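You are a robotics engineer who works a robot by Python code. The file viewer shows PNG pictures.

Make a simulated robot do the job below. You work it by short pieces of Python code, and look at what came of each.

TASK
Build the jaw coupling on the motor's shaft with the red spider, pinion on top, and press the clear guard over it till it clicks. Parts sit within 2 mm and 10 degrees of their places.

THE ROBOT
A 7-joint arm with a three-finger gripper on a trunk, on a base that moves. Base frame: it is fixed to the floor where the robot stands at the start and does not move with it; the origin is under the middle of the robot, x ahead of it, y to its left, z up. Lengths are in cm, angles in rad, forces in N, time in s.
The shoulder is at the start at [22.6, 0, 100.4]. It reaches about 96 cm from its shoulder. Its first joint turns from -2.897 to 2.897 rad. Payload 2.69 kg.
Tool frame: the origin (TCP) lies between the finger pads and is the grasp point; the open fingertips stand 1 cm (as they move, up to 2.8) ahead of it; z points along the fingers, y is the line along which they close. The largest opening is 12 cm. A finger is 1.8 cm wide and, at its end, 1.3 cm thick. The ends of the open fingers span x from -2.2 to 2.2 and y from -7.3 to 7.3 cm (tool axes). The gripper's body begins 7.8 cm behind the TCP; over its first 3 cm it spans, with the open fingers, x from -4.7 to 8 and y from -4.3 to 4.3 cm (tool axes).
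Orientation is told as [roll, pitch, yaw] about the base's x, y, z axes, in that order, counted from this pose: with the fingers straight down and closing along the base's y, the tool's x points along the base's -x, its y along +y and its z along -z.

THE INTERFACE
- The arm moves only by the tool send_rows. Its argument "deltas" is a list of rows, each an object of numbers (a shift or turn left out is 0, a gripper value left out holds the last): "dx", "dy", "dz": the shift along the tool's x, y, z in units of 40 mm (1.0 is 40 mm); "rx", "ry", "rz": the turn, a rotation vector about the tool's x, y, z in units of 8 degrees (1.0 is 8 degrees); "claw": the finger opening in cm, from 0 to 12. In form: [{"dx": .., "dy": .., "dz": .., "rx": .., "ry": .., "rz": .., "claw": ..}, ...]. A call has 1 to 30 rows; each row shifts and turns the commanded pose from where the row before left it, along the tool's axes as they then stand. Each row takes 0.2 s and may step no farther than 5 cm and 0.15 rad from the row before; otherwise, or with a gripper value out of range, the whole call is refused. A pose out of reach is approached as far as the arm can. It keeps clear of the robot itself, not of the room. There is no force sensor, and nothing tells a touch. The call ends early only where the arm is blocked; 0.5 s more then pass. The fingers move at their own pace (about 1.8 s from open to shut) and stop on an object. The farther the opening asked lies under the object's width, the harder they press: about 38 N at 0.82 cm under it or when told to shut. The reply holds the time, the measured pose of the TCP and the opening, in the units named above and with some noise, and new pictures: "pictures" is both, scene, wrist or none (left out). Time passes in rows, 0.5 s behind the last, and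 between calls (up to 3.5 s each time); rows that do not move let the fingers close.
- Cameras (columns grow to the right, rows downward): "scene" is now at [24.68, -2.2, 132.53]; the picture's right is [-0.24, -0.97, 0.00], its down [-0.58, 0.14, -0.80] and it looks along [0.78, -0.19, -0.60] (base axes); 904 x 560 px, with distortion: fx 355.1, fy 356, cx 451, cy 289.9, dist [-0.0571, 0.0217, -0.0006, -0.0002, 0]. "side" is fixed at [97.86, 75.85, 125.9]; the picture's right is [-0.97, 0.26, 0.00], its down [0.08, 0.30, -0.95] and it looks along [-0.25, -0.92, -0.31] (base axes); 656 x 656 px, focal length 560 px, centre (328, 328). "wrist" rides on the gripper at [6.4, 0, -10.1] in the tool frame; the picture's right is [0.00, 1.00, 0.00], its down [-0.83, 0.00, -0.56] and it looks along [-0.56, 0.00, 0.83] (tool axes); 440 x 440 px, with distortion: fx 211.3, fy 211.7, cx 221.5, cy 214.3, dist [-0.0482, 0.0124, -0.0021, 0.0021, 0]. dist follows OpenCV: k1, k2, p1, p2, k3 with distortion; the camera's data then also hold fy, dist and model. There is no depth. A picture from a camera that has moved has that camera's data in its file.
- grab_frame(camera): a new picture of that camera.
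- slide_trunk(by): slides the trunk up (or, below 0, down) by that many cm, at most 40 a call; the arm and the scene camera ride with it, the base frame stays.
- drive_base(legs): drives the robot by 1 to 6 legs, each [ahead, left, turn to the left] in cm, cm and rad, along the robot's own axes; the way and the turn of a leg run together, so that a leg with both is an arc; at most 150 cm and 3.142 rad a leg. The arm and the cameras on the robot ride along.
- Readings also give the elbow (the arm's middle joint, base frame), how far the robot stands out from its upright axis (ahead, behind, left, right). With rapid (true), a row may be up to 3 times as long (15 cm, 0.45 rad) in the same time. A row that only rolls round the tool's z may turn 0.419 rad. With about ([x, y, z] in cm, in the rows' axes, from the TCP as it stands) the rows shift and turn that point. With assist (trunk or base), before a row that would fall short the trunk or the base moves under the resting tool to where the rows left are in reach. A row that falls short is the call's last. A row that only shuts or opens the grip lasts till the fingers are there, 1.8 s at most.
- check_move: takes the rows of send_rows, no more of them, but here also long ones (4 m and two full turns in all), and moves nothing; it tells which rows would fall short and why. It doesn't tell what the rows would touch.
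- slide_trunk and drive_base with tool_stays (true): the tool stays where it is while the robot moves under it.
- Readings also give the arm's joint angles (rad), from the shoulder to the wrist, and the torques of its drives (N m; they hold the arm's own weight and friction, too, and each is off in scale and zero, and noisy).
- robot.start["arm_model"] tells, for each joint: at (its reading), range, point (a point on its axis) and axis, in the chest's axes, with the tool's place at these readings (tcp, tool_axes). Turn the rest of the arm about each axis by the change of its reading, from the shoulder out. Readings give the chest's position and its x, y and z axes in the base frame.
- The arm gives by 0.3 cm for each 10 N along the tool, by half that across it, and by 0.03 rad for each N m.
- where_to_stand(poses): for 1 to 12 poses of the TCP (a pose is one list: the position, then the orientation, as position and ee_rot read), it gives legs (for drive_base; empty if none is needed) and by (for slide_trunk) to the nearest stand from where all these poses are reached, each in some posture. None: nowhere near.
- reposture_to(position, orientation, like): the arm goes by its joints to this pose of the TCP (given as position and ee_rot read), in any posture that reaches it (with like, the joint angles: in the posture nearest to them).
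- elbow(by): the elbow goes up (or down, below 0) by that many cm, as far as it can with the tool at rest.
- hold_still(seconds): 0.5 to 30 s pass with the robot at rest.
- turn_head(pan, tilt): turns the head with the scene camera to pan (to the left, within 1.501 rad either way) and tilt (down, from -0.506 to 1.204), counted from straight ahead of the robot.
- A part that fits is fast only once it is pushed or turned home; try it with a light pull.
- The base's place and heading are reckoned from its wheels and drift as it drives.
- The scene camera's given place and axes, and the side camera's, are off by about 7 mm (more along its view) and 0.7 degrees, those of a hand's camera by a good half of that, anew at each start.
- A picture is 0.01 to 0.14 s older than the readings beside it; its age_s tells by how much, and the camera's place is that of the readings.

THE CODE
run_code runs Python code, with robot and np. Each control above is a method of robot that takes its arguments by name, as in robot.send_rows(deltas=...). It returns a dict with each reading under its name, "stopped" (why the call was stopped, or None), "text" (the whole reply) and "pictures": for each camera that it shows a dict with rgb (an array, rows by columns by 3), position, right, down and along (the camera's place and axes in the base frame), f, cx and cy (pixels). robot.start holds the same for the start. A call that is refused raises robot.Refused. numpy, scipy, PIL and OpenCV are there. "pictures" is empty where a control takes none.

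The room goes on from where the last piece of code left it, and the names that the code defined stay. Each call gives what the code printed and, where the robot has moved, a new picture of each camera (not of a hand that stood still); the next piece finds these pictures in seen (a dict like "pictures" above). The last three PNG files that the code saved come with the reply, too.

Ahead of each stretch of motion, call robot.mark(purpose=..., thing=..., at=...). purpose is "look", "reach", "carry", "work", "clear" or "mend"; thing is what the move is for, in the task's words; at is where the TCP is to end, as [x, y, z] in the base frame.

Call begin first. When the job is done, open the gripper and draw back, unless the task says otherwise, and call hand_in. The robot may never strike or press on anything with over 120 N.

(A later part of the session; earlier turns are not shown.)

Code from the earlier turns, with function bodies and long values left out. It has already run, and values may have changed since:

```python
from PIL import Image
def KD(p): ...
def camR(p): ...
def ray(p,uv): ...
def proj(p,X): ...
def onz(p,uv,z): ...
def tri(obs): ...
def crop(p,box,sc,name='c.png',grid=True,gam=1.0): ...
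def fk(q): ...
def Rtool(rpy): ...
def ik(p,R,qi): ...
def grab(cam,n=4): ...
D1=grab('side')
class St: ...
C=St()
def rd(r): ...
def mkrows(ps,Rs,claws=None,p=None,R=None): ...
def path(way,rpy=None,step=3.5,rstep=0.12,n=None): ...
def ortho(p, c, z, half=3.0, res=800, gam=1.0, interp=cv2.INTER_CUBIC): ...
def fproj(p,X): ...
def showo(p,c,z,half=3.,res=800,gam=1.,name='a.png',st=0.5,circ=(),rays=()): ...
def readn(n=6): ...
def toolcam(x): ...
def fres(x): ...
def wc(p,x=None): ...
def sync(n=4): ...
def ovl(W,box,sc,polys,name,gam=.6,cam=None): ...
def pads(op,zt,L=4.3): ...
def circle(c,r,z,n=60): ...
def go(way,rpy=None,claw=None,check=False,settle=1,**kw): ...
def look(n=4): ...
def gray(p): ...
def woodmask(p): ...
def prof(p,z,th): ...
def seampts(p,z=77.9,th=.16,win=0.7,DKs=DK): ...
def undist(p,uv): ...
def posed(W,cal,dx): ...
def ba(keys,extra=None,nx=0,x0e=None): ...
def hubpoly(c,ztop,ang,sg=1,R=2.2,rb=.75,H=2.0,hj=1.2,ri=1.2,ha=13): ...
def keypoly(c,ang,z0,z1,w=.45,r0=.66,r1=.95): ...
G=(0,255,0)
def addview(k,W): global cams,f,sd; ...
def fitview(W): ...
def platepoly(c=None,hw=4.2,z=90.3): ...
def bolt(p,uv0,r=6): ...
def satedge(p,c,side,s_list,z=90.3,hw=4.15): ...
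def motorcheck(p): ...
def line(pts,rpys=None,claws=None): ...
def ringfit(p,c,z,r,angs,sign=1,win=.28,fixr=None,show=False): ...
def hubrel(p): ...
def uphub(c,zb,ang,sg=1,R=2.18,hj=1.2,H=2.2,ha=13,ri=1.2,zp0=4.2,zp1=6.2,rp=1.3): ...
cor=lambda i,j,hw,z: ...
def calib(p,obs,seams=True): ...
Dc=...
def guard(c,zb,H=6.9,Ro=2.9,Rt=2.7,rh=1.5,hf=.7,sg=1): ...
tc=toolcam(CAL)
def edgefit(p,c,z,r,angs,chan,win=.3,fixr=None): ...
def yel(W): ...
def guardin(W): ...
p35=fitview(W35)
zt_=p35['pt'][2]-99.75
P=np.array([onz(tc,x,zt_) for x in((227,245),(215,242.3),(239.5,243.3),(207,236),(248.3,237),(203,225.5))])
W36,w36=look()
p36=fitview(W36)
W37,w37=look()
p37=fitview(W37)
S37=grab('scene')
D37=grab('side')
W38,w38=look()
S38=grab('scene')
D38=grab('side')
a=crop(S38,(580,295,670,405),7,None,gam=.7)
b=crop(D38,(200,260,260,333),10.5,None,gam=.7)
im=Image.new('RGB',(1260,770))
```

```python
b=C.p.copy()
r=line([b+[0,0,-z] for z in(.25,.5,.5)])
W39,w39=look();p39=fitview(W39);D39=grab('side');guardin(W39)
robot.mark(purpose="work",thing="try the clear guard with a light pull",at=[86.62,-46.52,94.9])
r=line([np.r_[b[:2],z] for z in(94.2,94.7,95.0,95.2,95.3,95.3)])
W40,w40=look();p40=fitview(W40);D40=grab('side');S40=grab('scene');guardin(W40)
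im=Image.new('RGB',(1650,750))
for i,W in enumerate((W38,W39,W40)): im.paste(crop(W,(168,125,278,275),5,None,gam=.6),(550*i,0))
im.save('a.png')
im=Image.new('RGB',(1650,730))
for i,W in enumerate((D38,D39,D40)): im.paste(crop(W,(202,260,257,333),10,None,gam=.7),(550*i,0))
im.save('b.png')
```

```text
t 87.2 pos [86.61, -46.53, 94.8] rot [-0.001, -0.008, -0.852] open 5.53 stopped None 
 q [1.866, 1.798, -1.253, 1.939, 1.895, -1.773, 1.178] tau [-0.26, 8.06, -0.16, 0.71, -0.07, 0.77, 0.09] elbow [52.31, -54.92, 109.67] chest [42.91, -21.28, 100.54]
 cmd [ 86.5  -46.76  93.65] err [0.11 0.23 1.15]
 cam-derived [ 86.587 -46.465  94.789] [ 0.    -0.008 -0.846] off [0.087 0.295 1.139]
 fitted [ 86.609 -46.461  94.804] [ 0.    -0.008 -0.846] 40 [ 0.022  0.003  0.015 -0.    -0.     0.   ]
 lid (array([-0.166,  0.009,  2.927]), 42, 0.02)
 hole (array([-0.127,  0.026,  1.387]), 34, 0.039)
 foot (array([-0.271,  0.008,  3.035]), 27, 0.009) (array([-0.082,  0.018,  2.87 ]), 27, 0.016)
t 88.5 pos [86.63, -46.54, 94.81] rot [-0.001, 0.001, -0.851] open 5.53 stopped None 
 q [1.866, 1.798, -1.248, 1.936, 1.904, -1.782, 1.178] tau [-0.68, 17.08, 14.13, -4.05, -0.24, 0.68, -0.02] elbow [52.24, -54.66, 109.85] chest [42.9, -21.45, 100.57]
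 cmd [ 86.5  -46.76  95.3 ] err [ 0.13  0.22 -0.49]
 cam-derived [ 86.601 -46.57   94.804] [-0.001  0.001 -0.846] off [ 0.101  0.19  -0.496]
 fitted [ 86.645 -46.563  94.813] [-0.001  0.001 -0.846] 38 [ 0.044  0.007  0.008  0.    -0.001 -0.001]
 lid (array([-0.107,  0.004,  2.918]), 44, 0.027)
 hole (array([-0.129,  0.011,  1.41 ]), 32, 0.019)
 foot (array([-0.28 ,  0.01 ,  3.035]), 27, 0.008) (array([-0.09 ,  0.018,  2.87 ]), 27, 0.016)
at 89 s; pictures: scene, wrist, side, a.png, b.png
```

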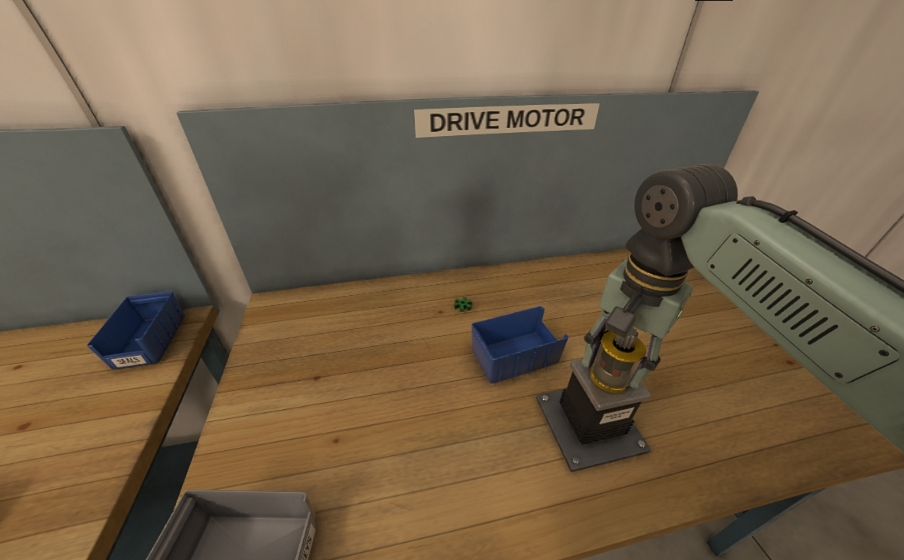

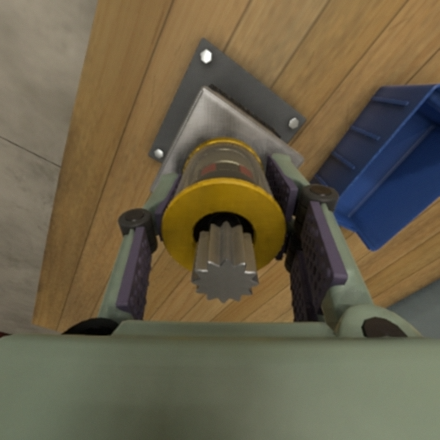

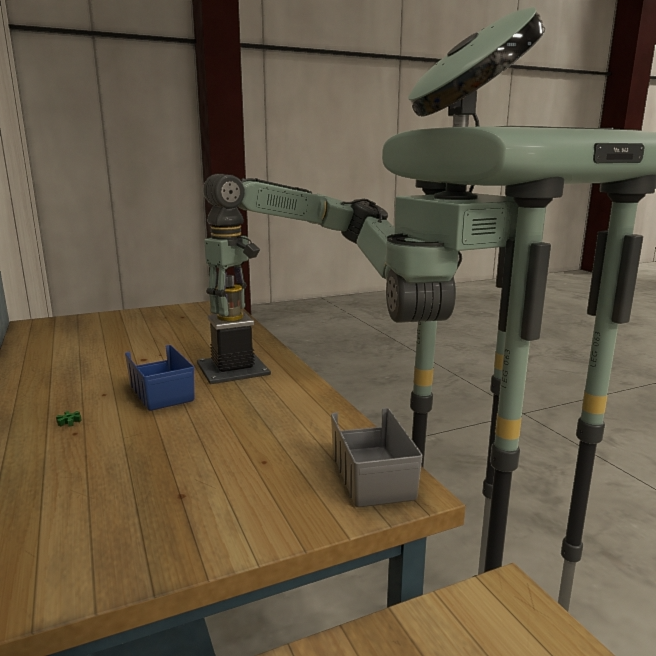

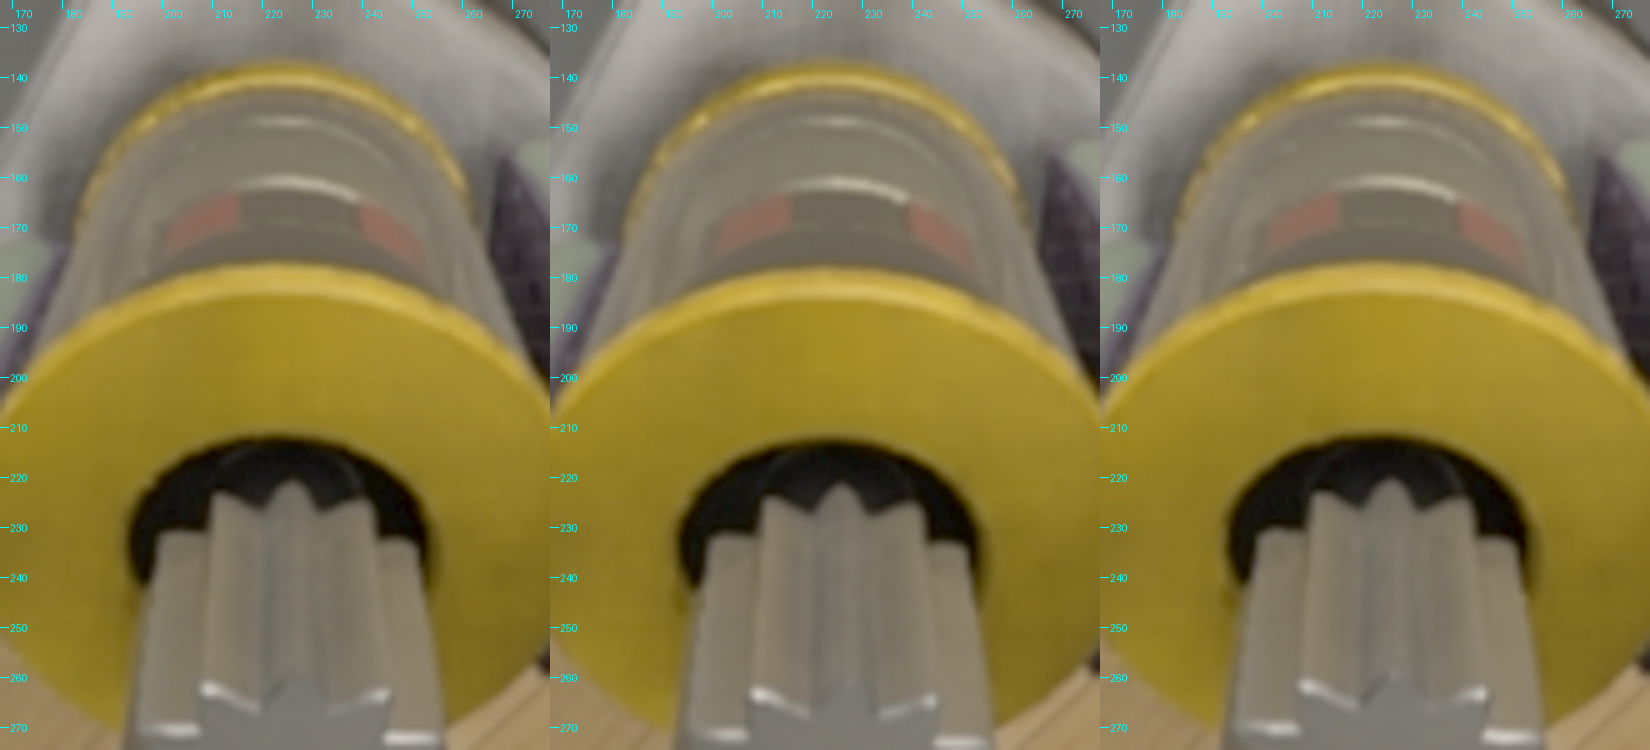

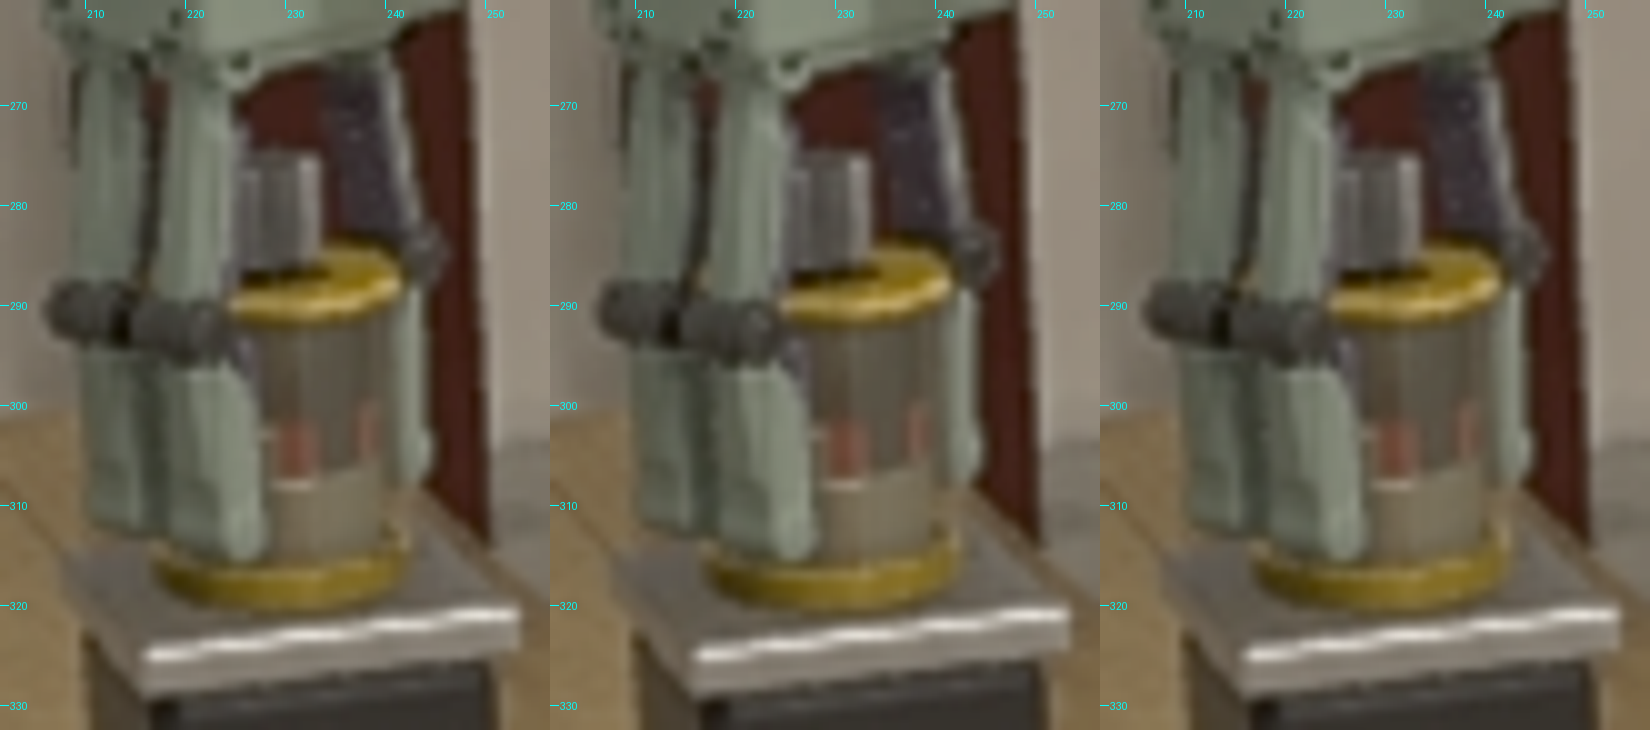

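```python
robot.mark(purpose="clear",thing="clear guard",at=[83,-36,109])
b=C.p.copy()
r=line([np.r_[b[:2],94.9]]*4,claws=[None,8.5,None,None])
assert r['opening']>8
way=[(86.5,-46.76,104),(86.5,-46.76,108),(83,-36,109.5)]
print(np.array(path(way,step=3)[0]))
r=go(way,step=3,settle=0)
W41,w41=look();p41=fitview(W41);D41=grab('side');S41=grab('scene')
a=crop(S41,(575,310,665,410),8,None,gam=.75);b=crop(D41,(200,262,262,333),11.2,None,gam=.7)
im=Image.new('RGB',(1415,800));im.paste(a,(0,0));im.paste(b,(720,0));im.save('a.png')
A2=np.array([86.66,-46.55])
ovl(D41,(200,262,262,333),13,guard(A2,90.3,6.96)[:4]+[(circle(A2,1.25,99.75),G)],'b.png',cam=Dc,gam=.7)
a=Image.fromarray(D1['rgb']).crop((30,260,480,560));b=Image.fromarray(D41['rgb']).crop((30,260,480,560))
im=Image.new('RGB',(900,300));im.paste(a,(0,0));im.paste(b,(450,0));im.resize((1710,570),Image.BICUBIC).save('c.png')
```

```text
t 89.8 pos [86.58, -46.5, 94.89] rot [-0.001, 0.001, -0.851] open 8.53 stopped None 
 q [1.861, 1.796, -1.25, 1.93, 1.901, -1.784, 1.176] tau [0.22, 15.01, 10.12, -2.28, 0.03, 0.08, 0.08] elbow [52.66, -54.67, 109.45] chest [42.88, -21.43, 100.59]
 cmd [ 86.5  -46.76  94.9 ] err [ 0.08  0.26 -0.01]
[[ 86.5   -46.76   96.405]
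 [ 86.5   -46.76   98.475]
 [ 86.5   -46.76  100.969]
 [ 86.5   -46.76  103.744]
 [ 86.452 -46.612 106.634]
 [ 85.7   -44.301 108.111]
 [ 84.859 -41.717 108.669]
 [ 84.096 -39.371 109.03 ]
 [ 83.462 -37.419 109.302]
 [ 83.    -36.    109.5  ]]
t 92.3 pos [83.16, -35.99, 109.34] rot [-0.003, -0.001, -0.851] open 8.53 stopped None 
 q [1.756, 1.951, -0.899, 1.915, 2.211, -2.005, 1.475] tau [-0.63, 12.88, 7.86, -4.44, 0.13, 0.11, 0.07] elbow [55.54, -52.06, 115.83] chest [42.87, -21.44, 100.53]
 cmd [ 83.  -36.  109.5] err [ 0.16  0.01 -0.16]
 cam-derived [ 83.094 -35.973 109.309] [-0.001 -0.003 -0.847] off [ 0.094  0.027 -0.191]
 fitted [ 83.117 -35.969 109.319] [ 0.    -0.003 -0.847] 127 [ 0.023  0.004  0.009  0.001 -0.001  0.001]
at 92 s; pictures: scene, wrist, side, a.png, b.png, c.png
```

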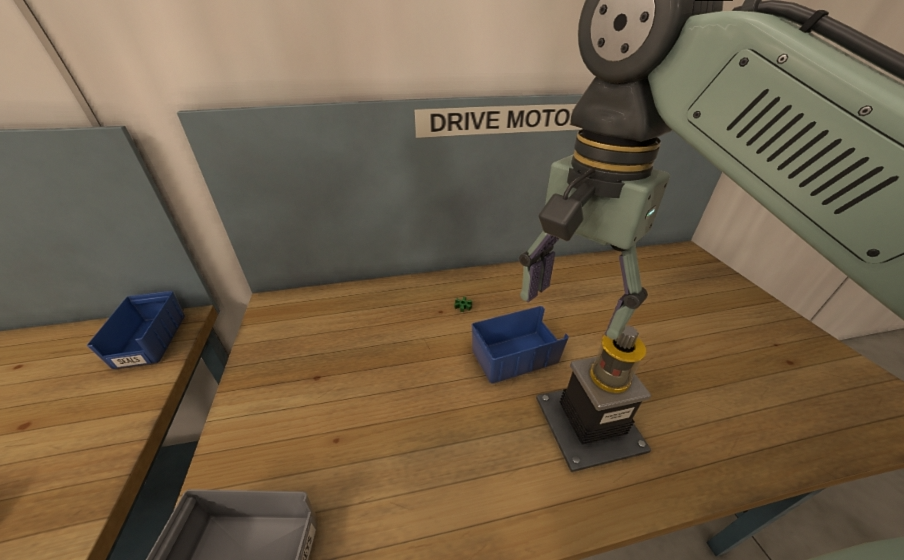

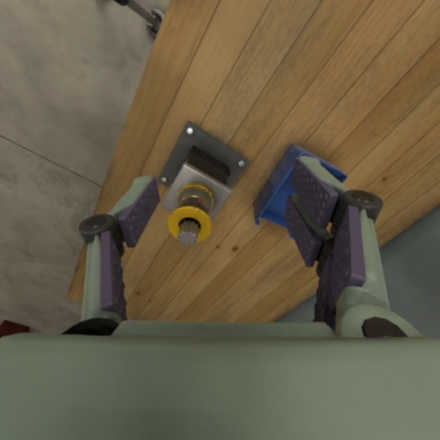

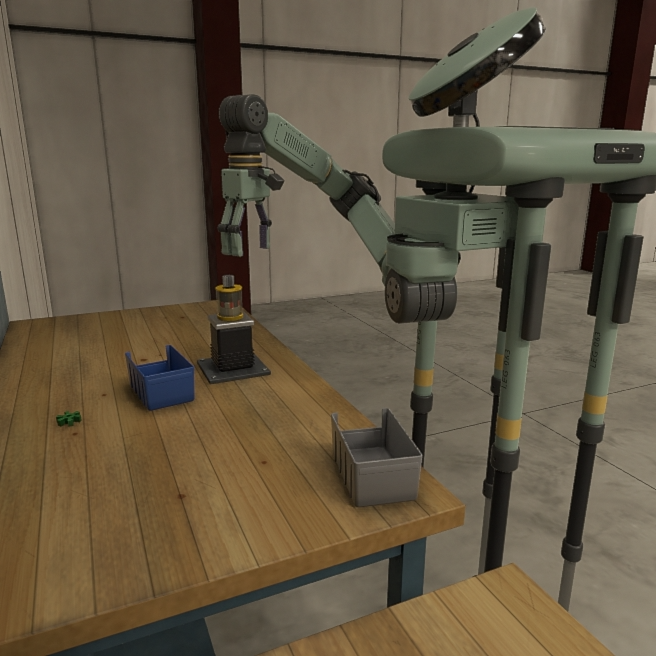

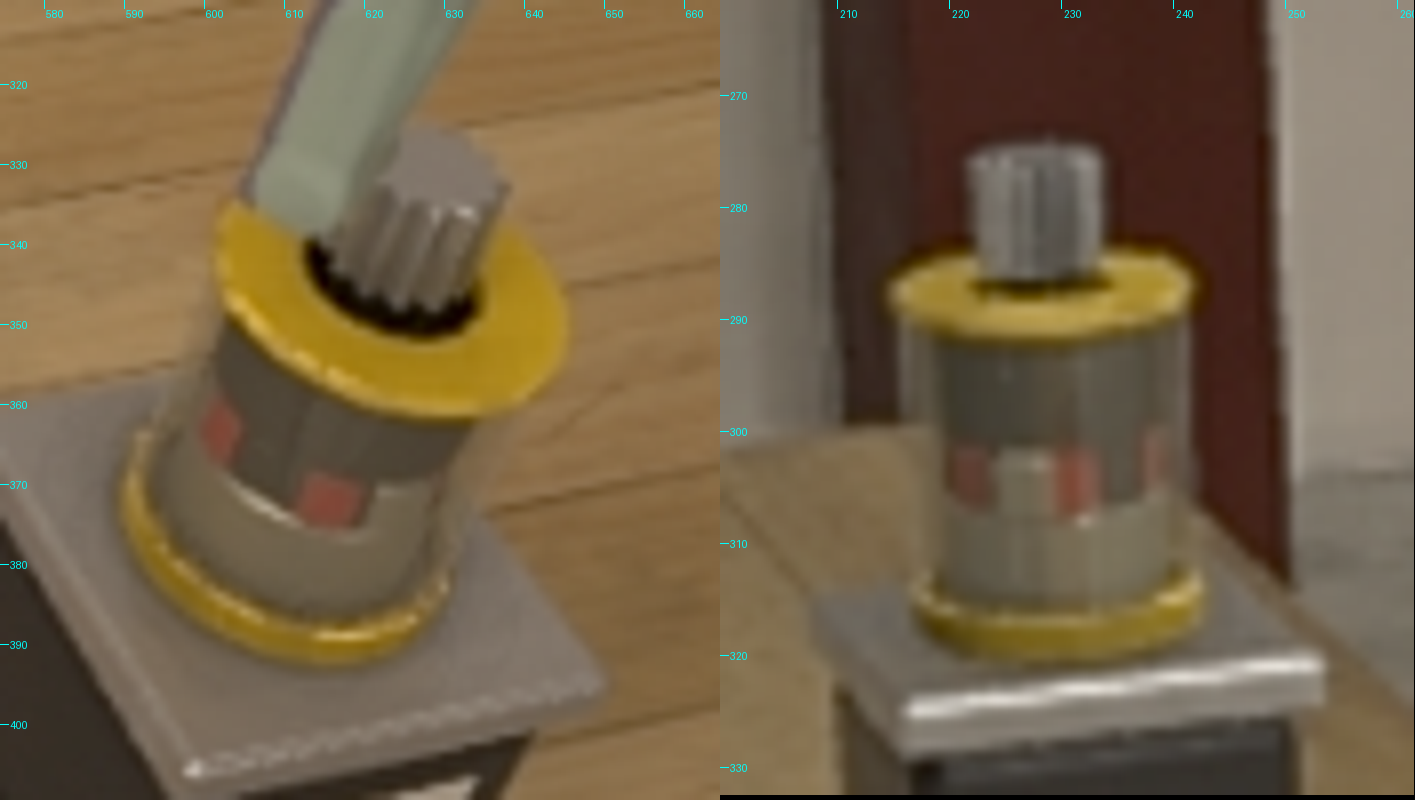

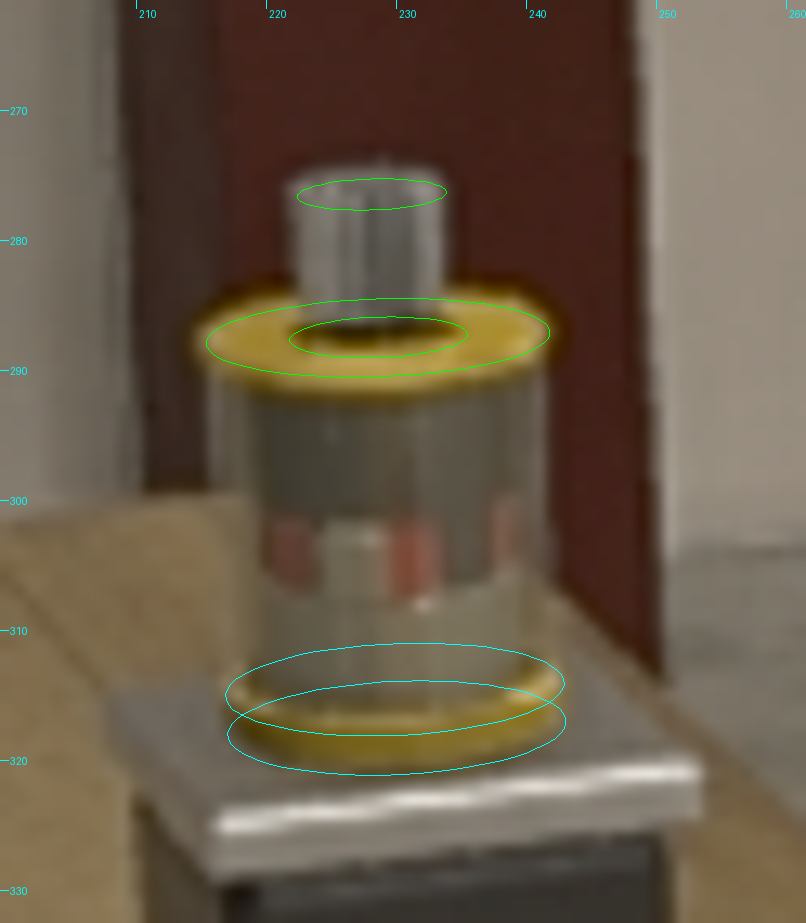

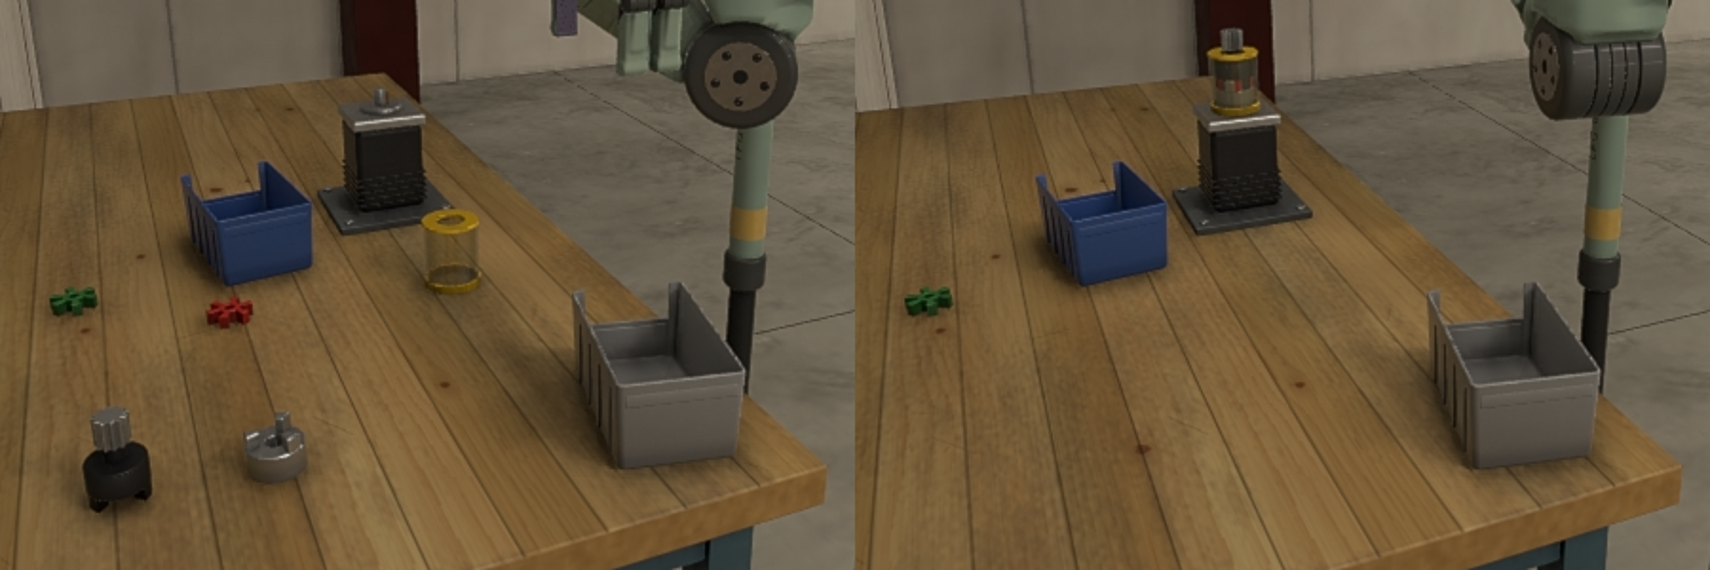

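Request:
hand_in()

```text
Handed in.
```

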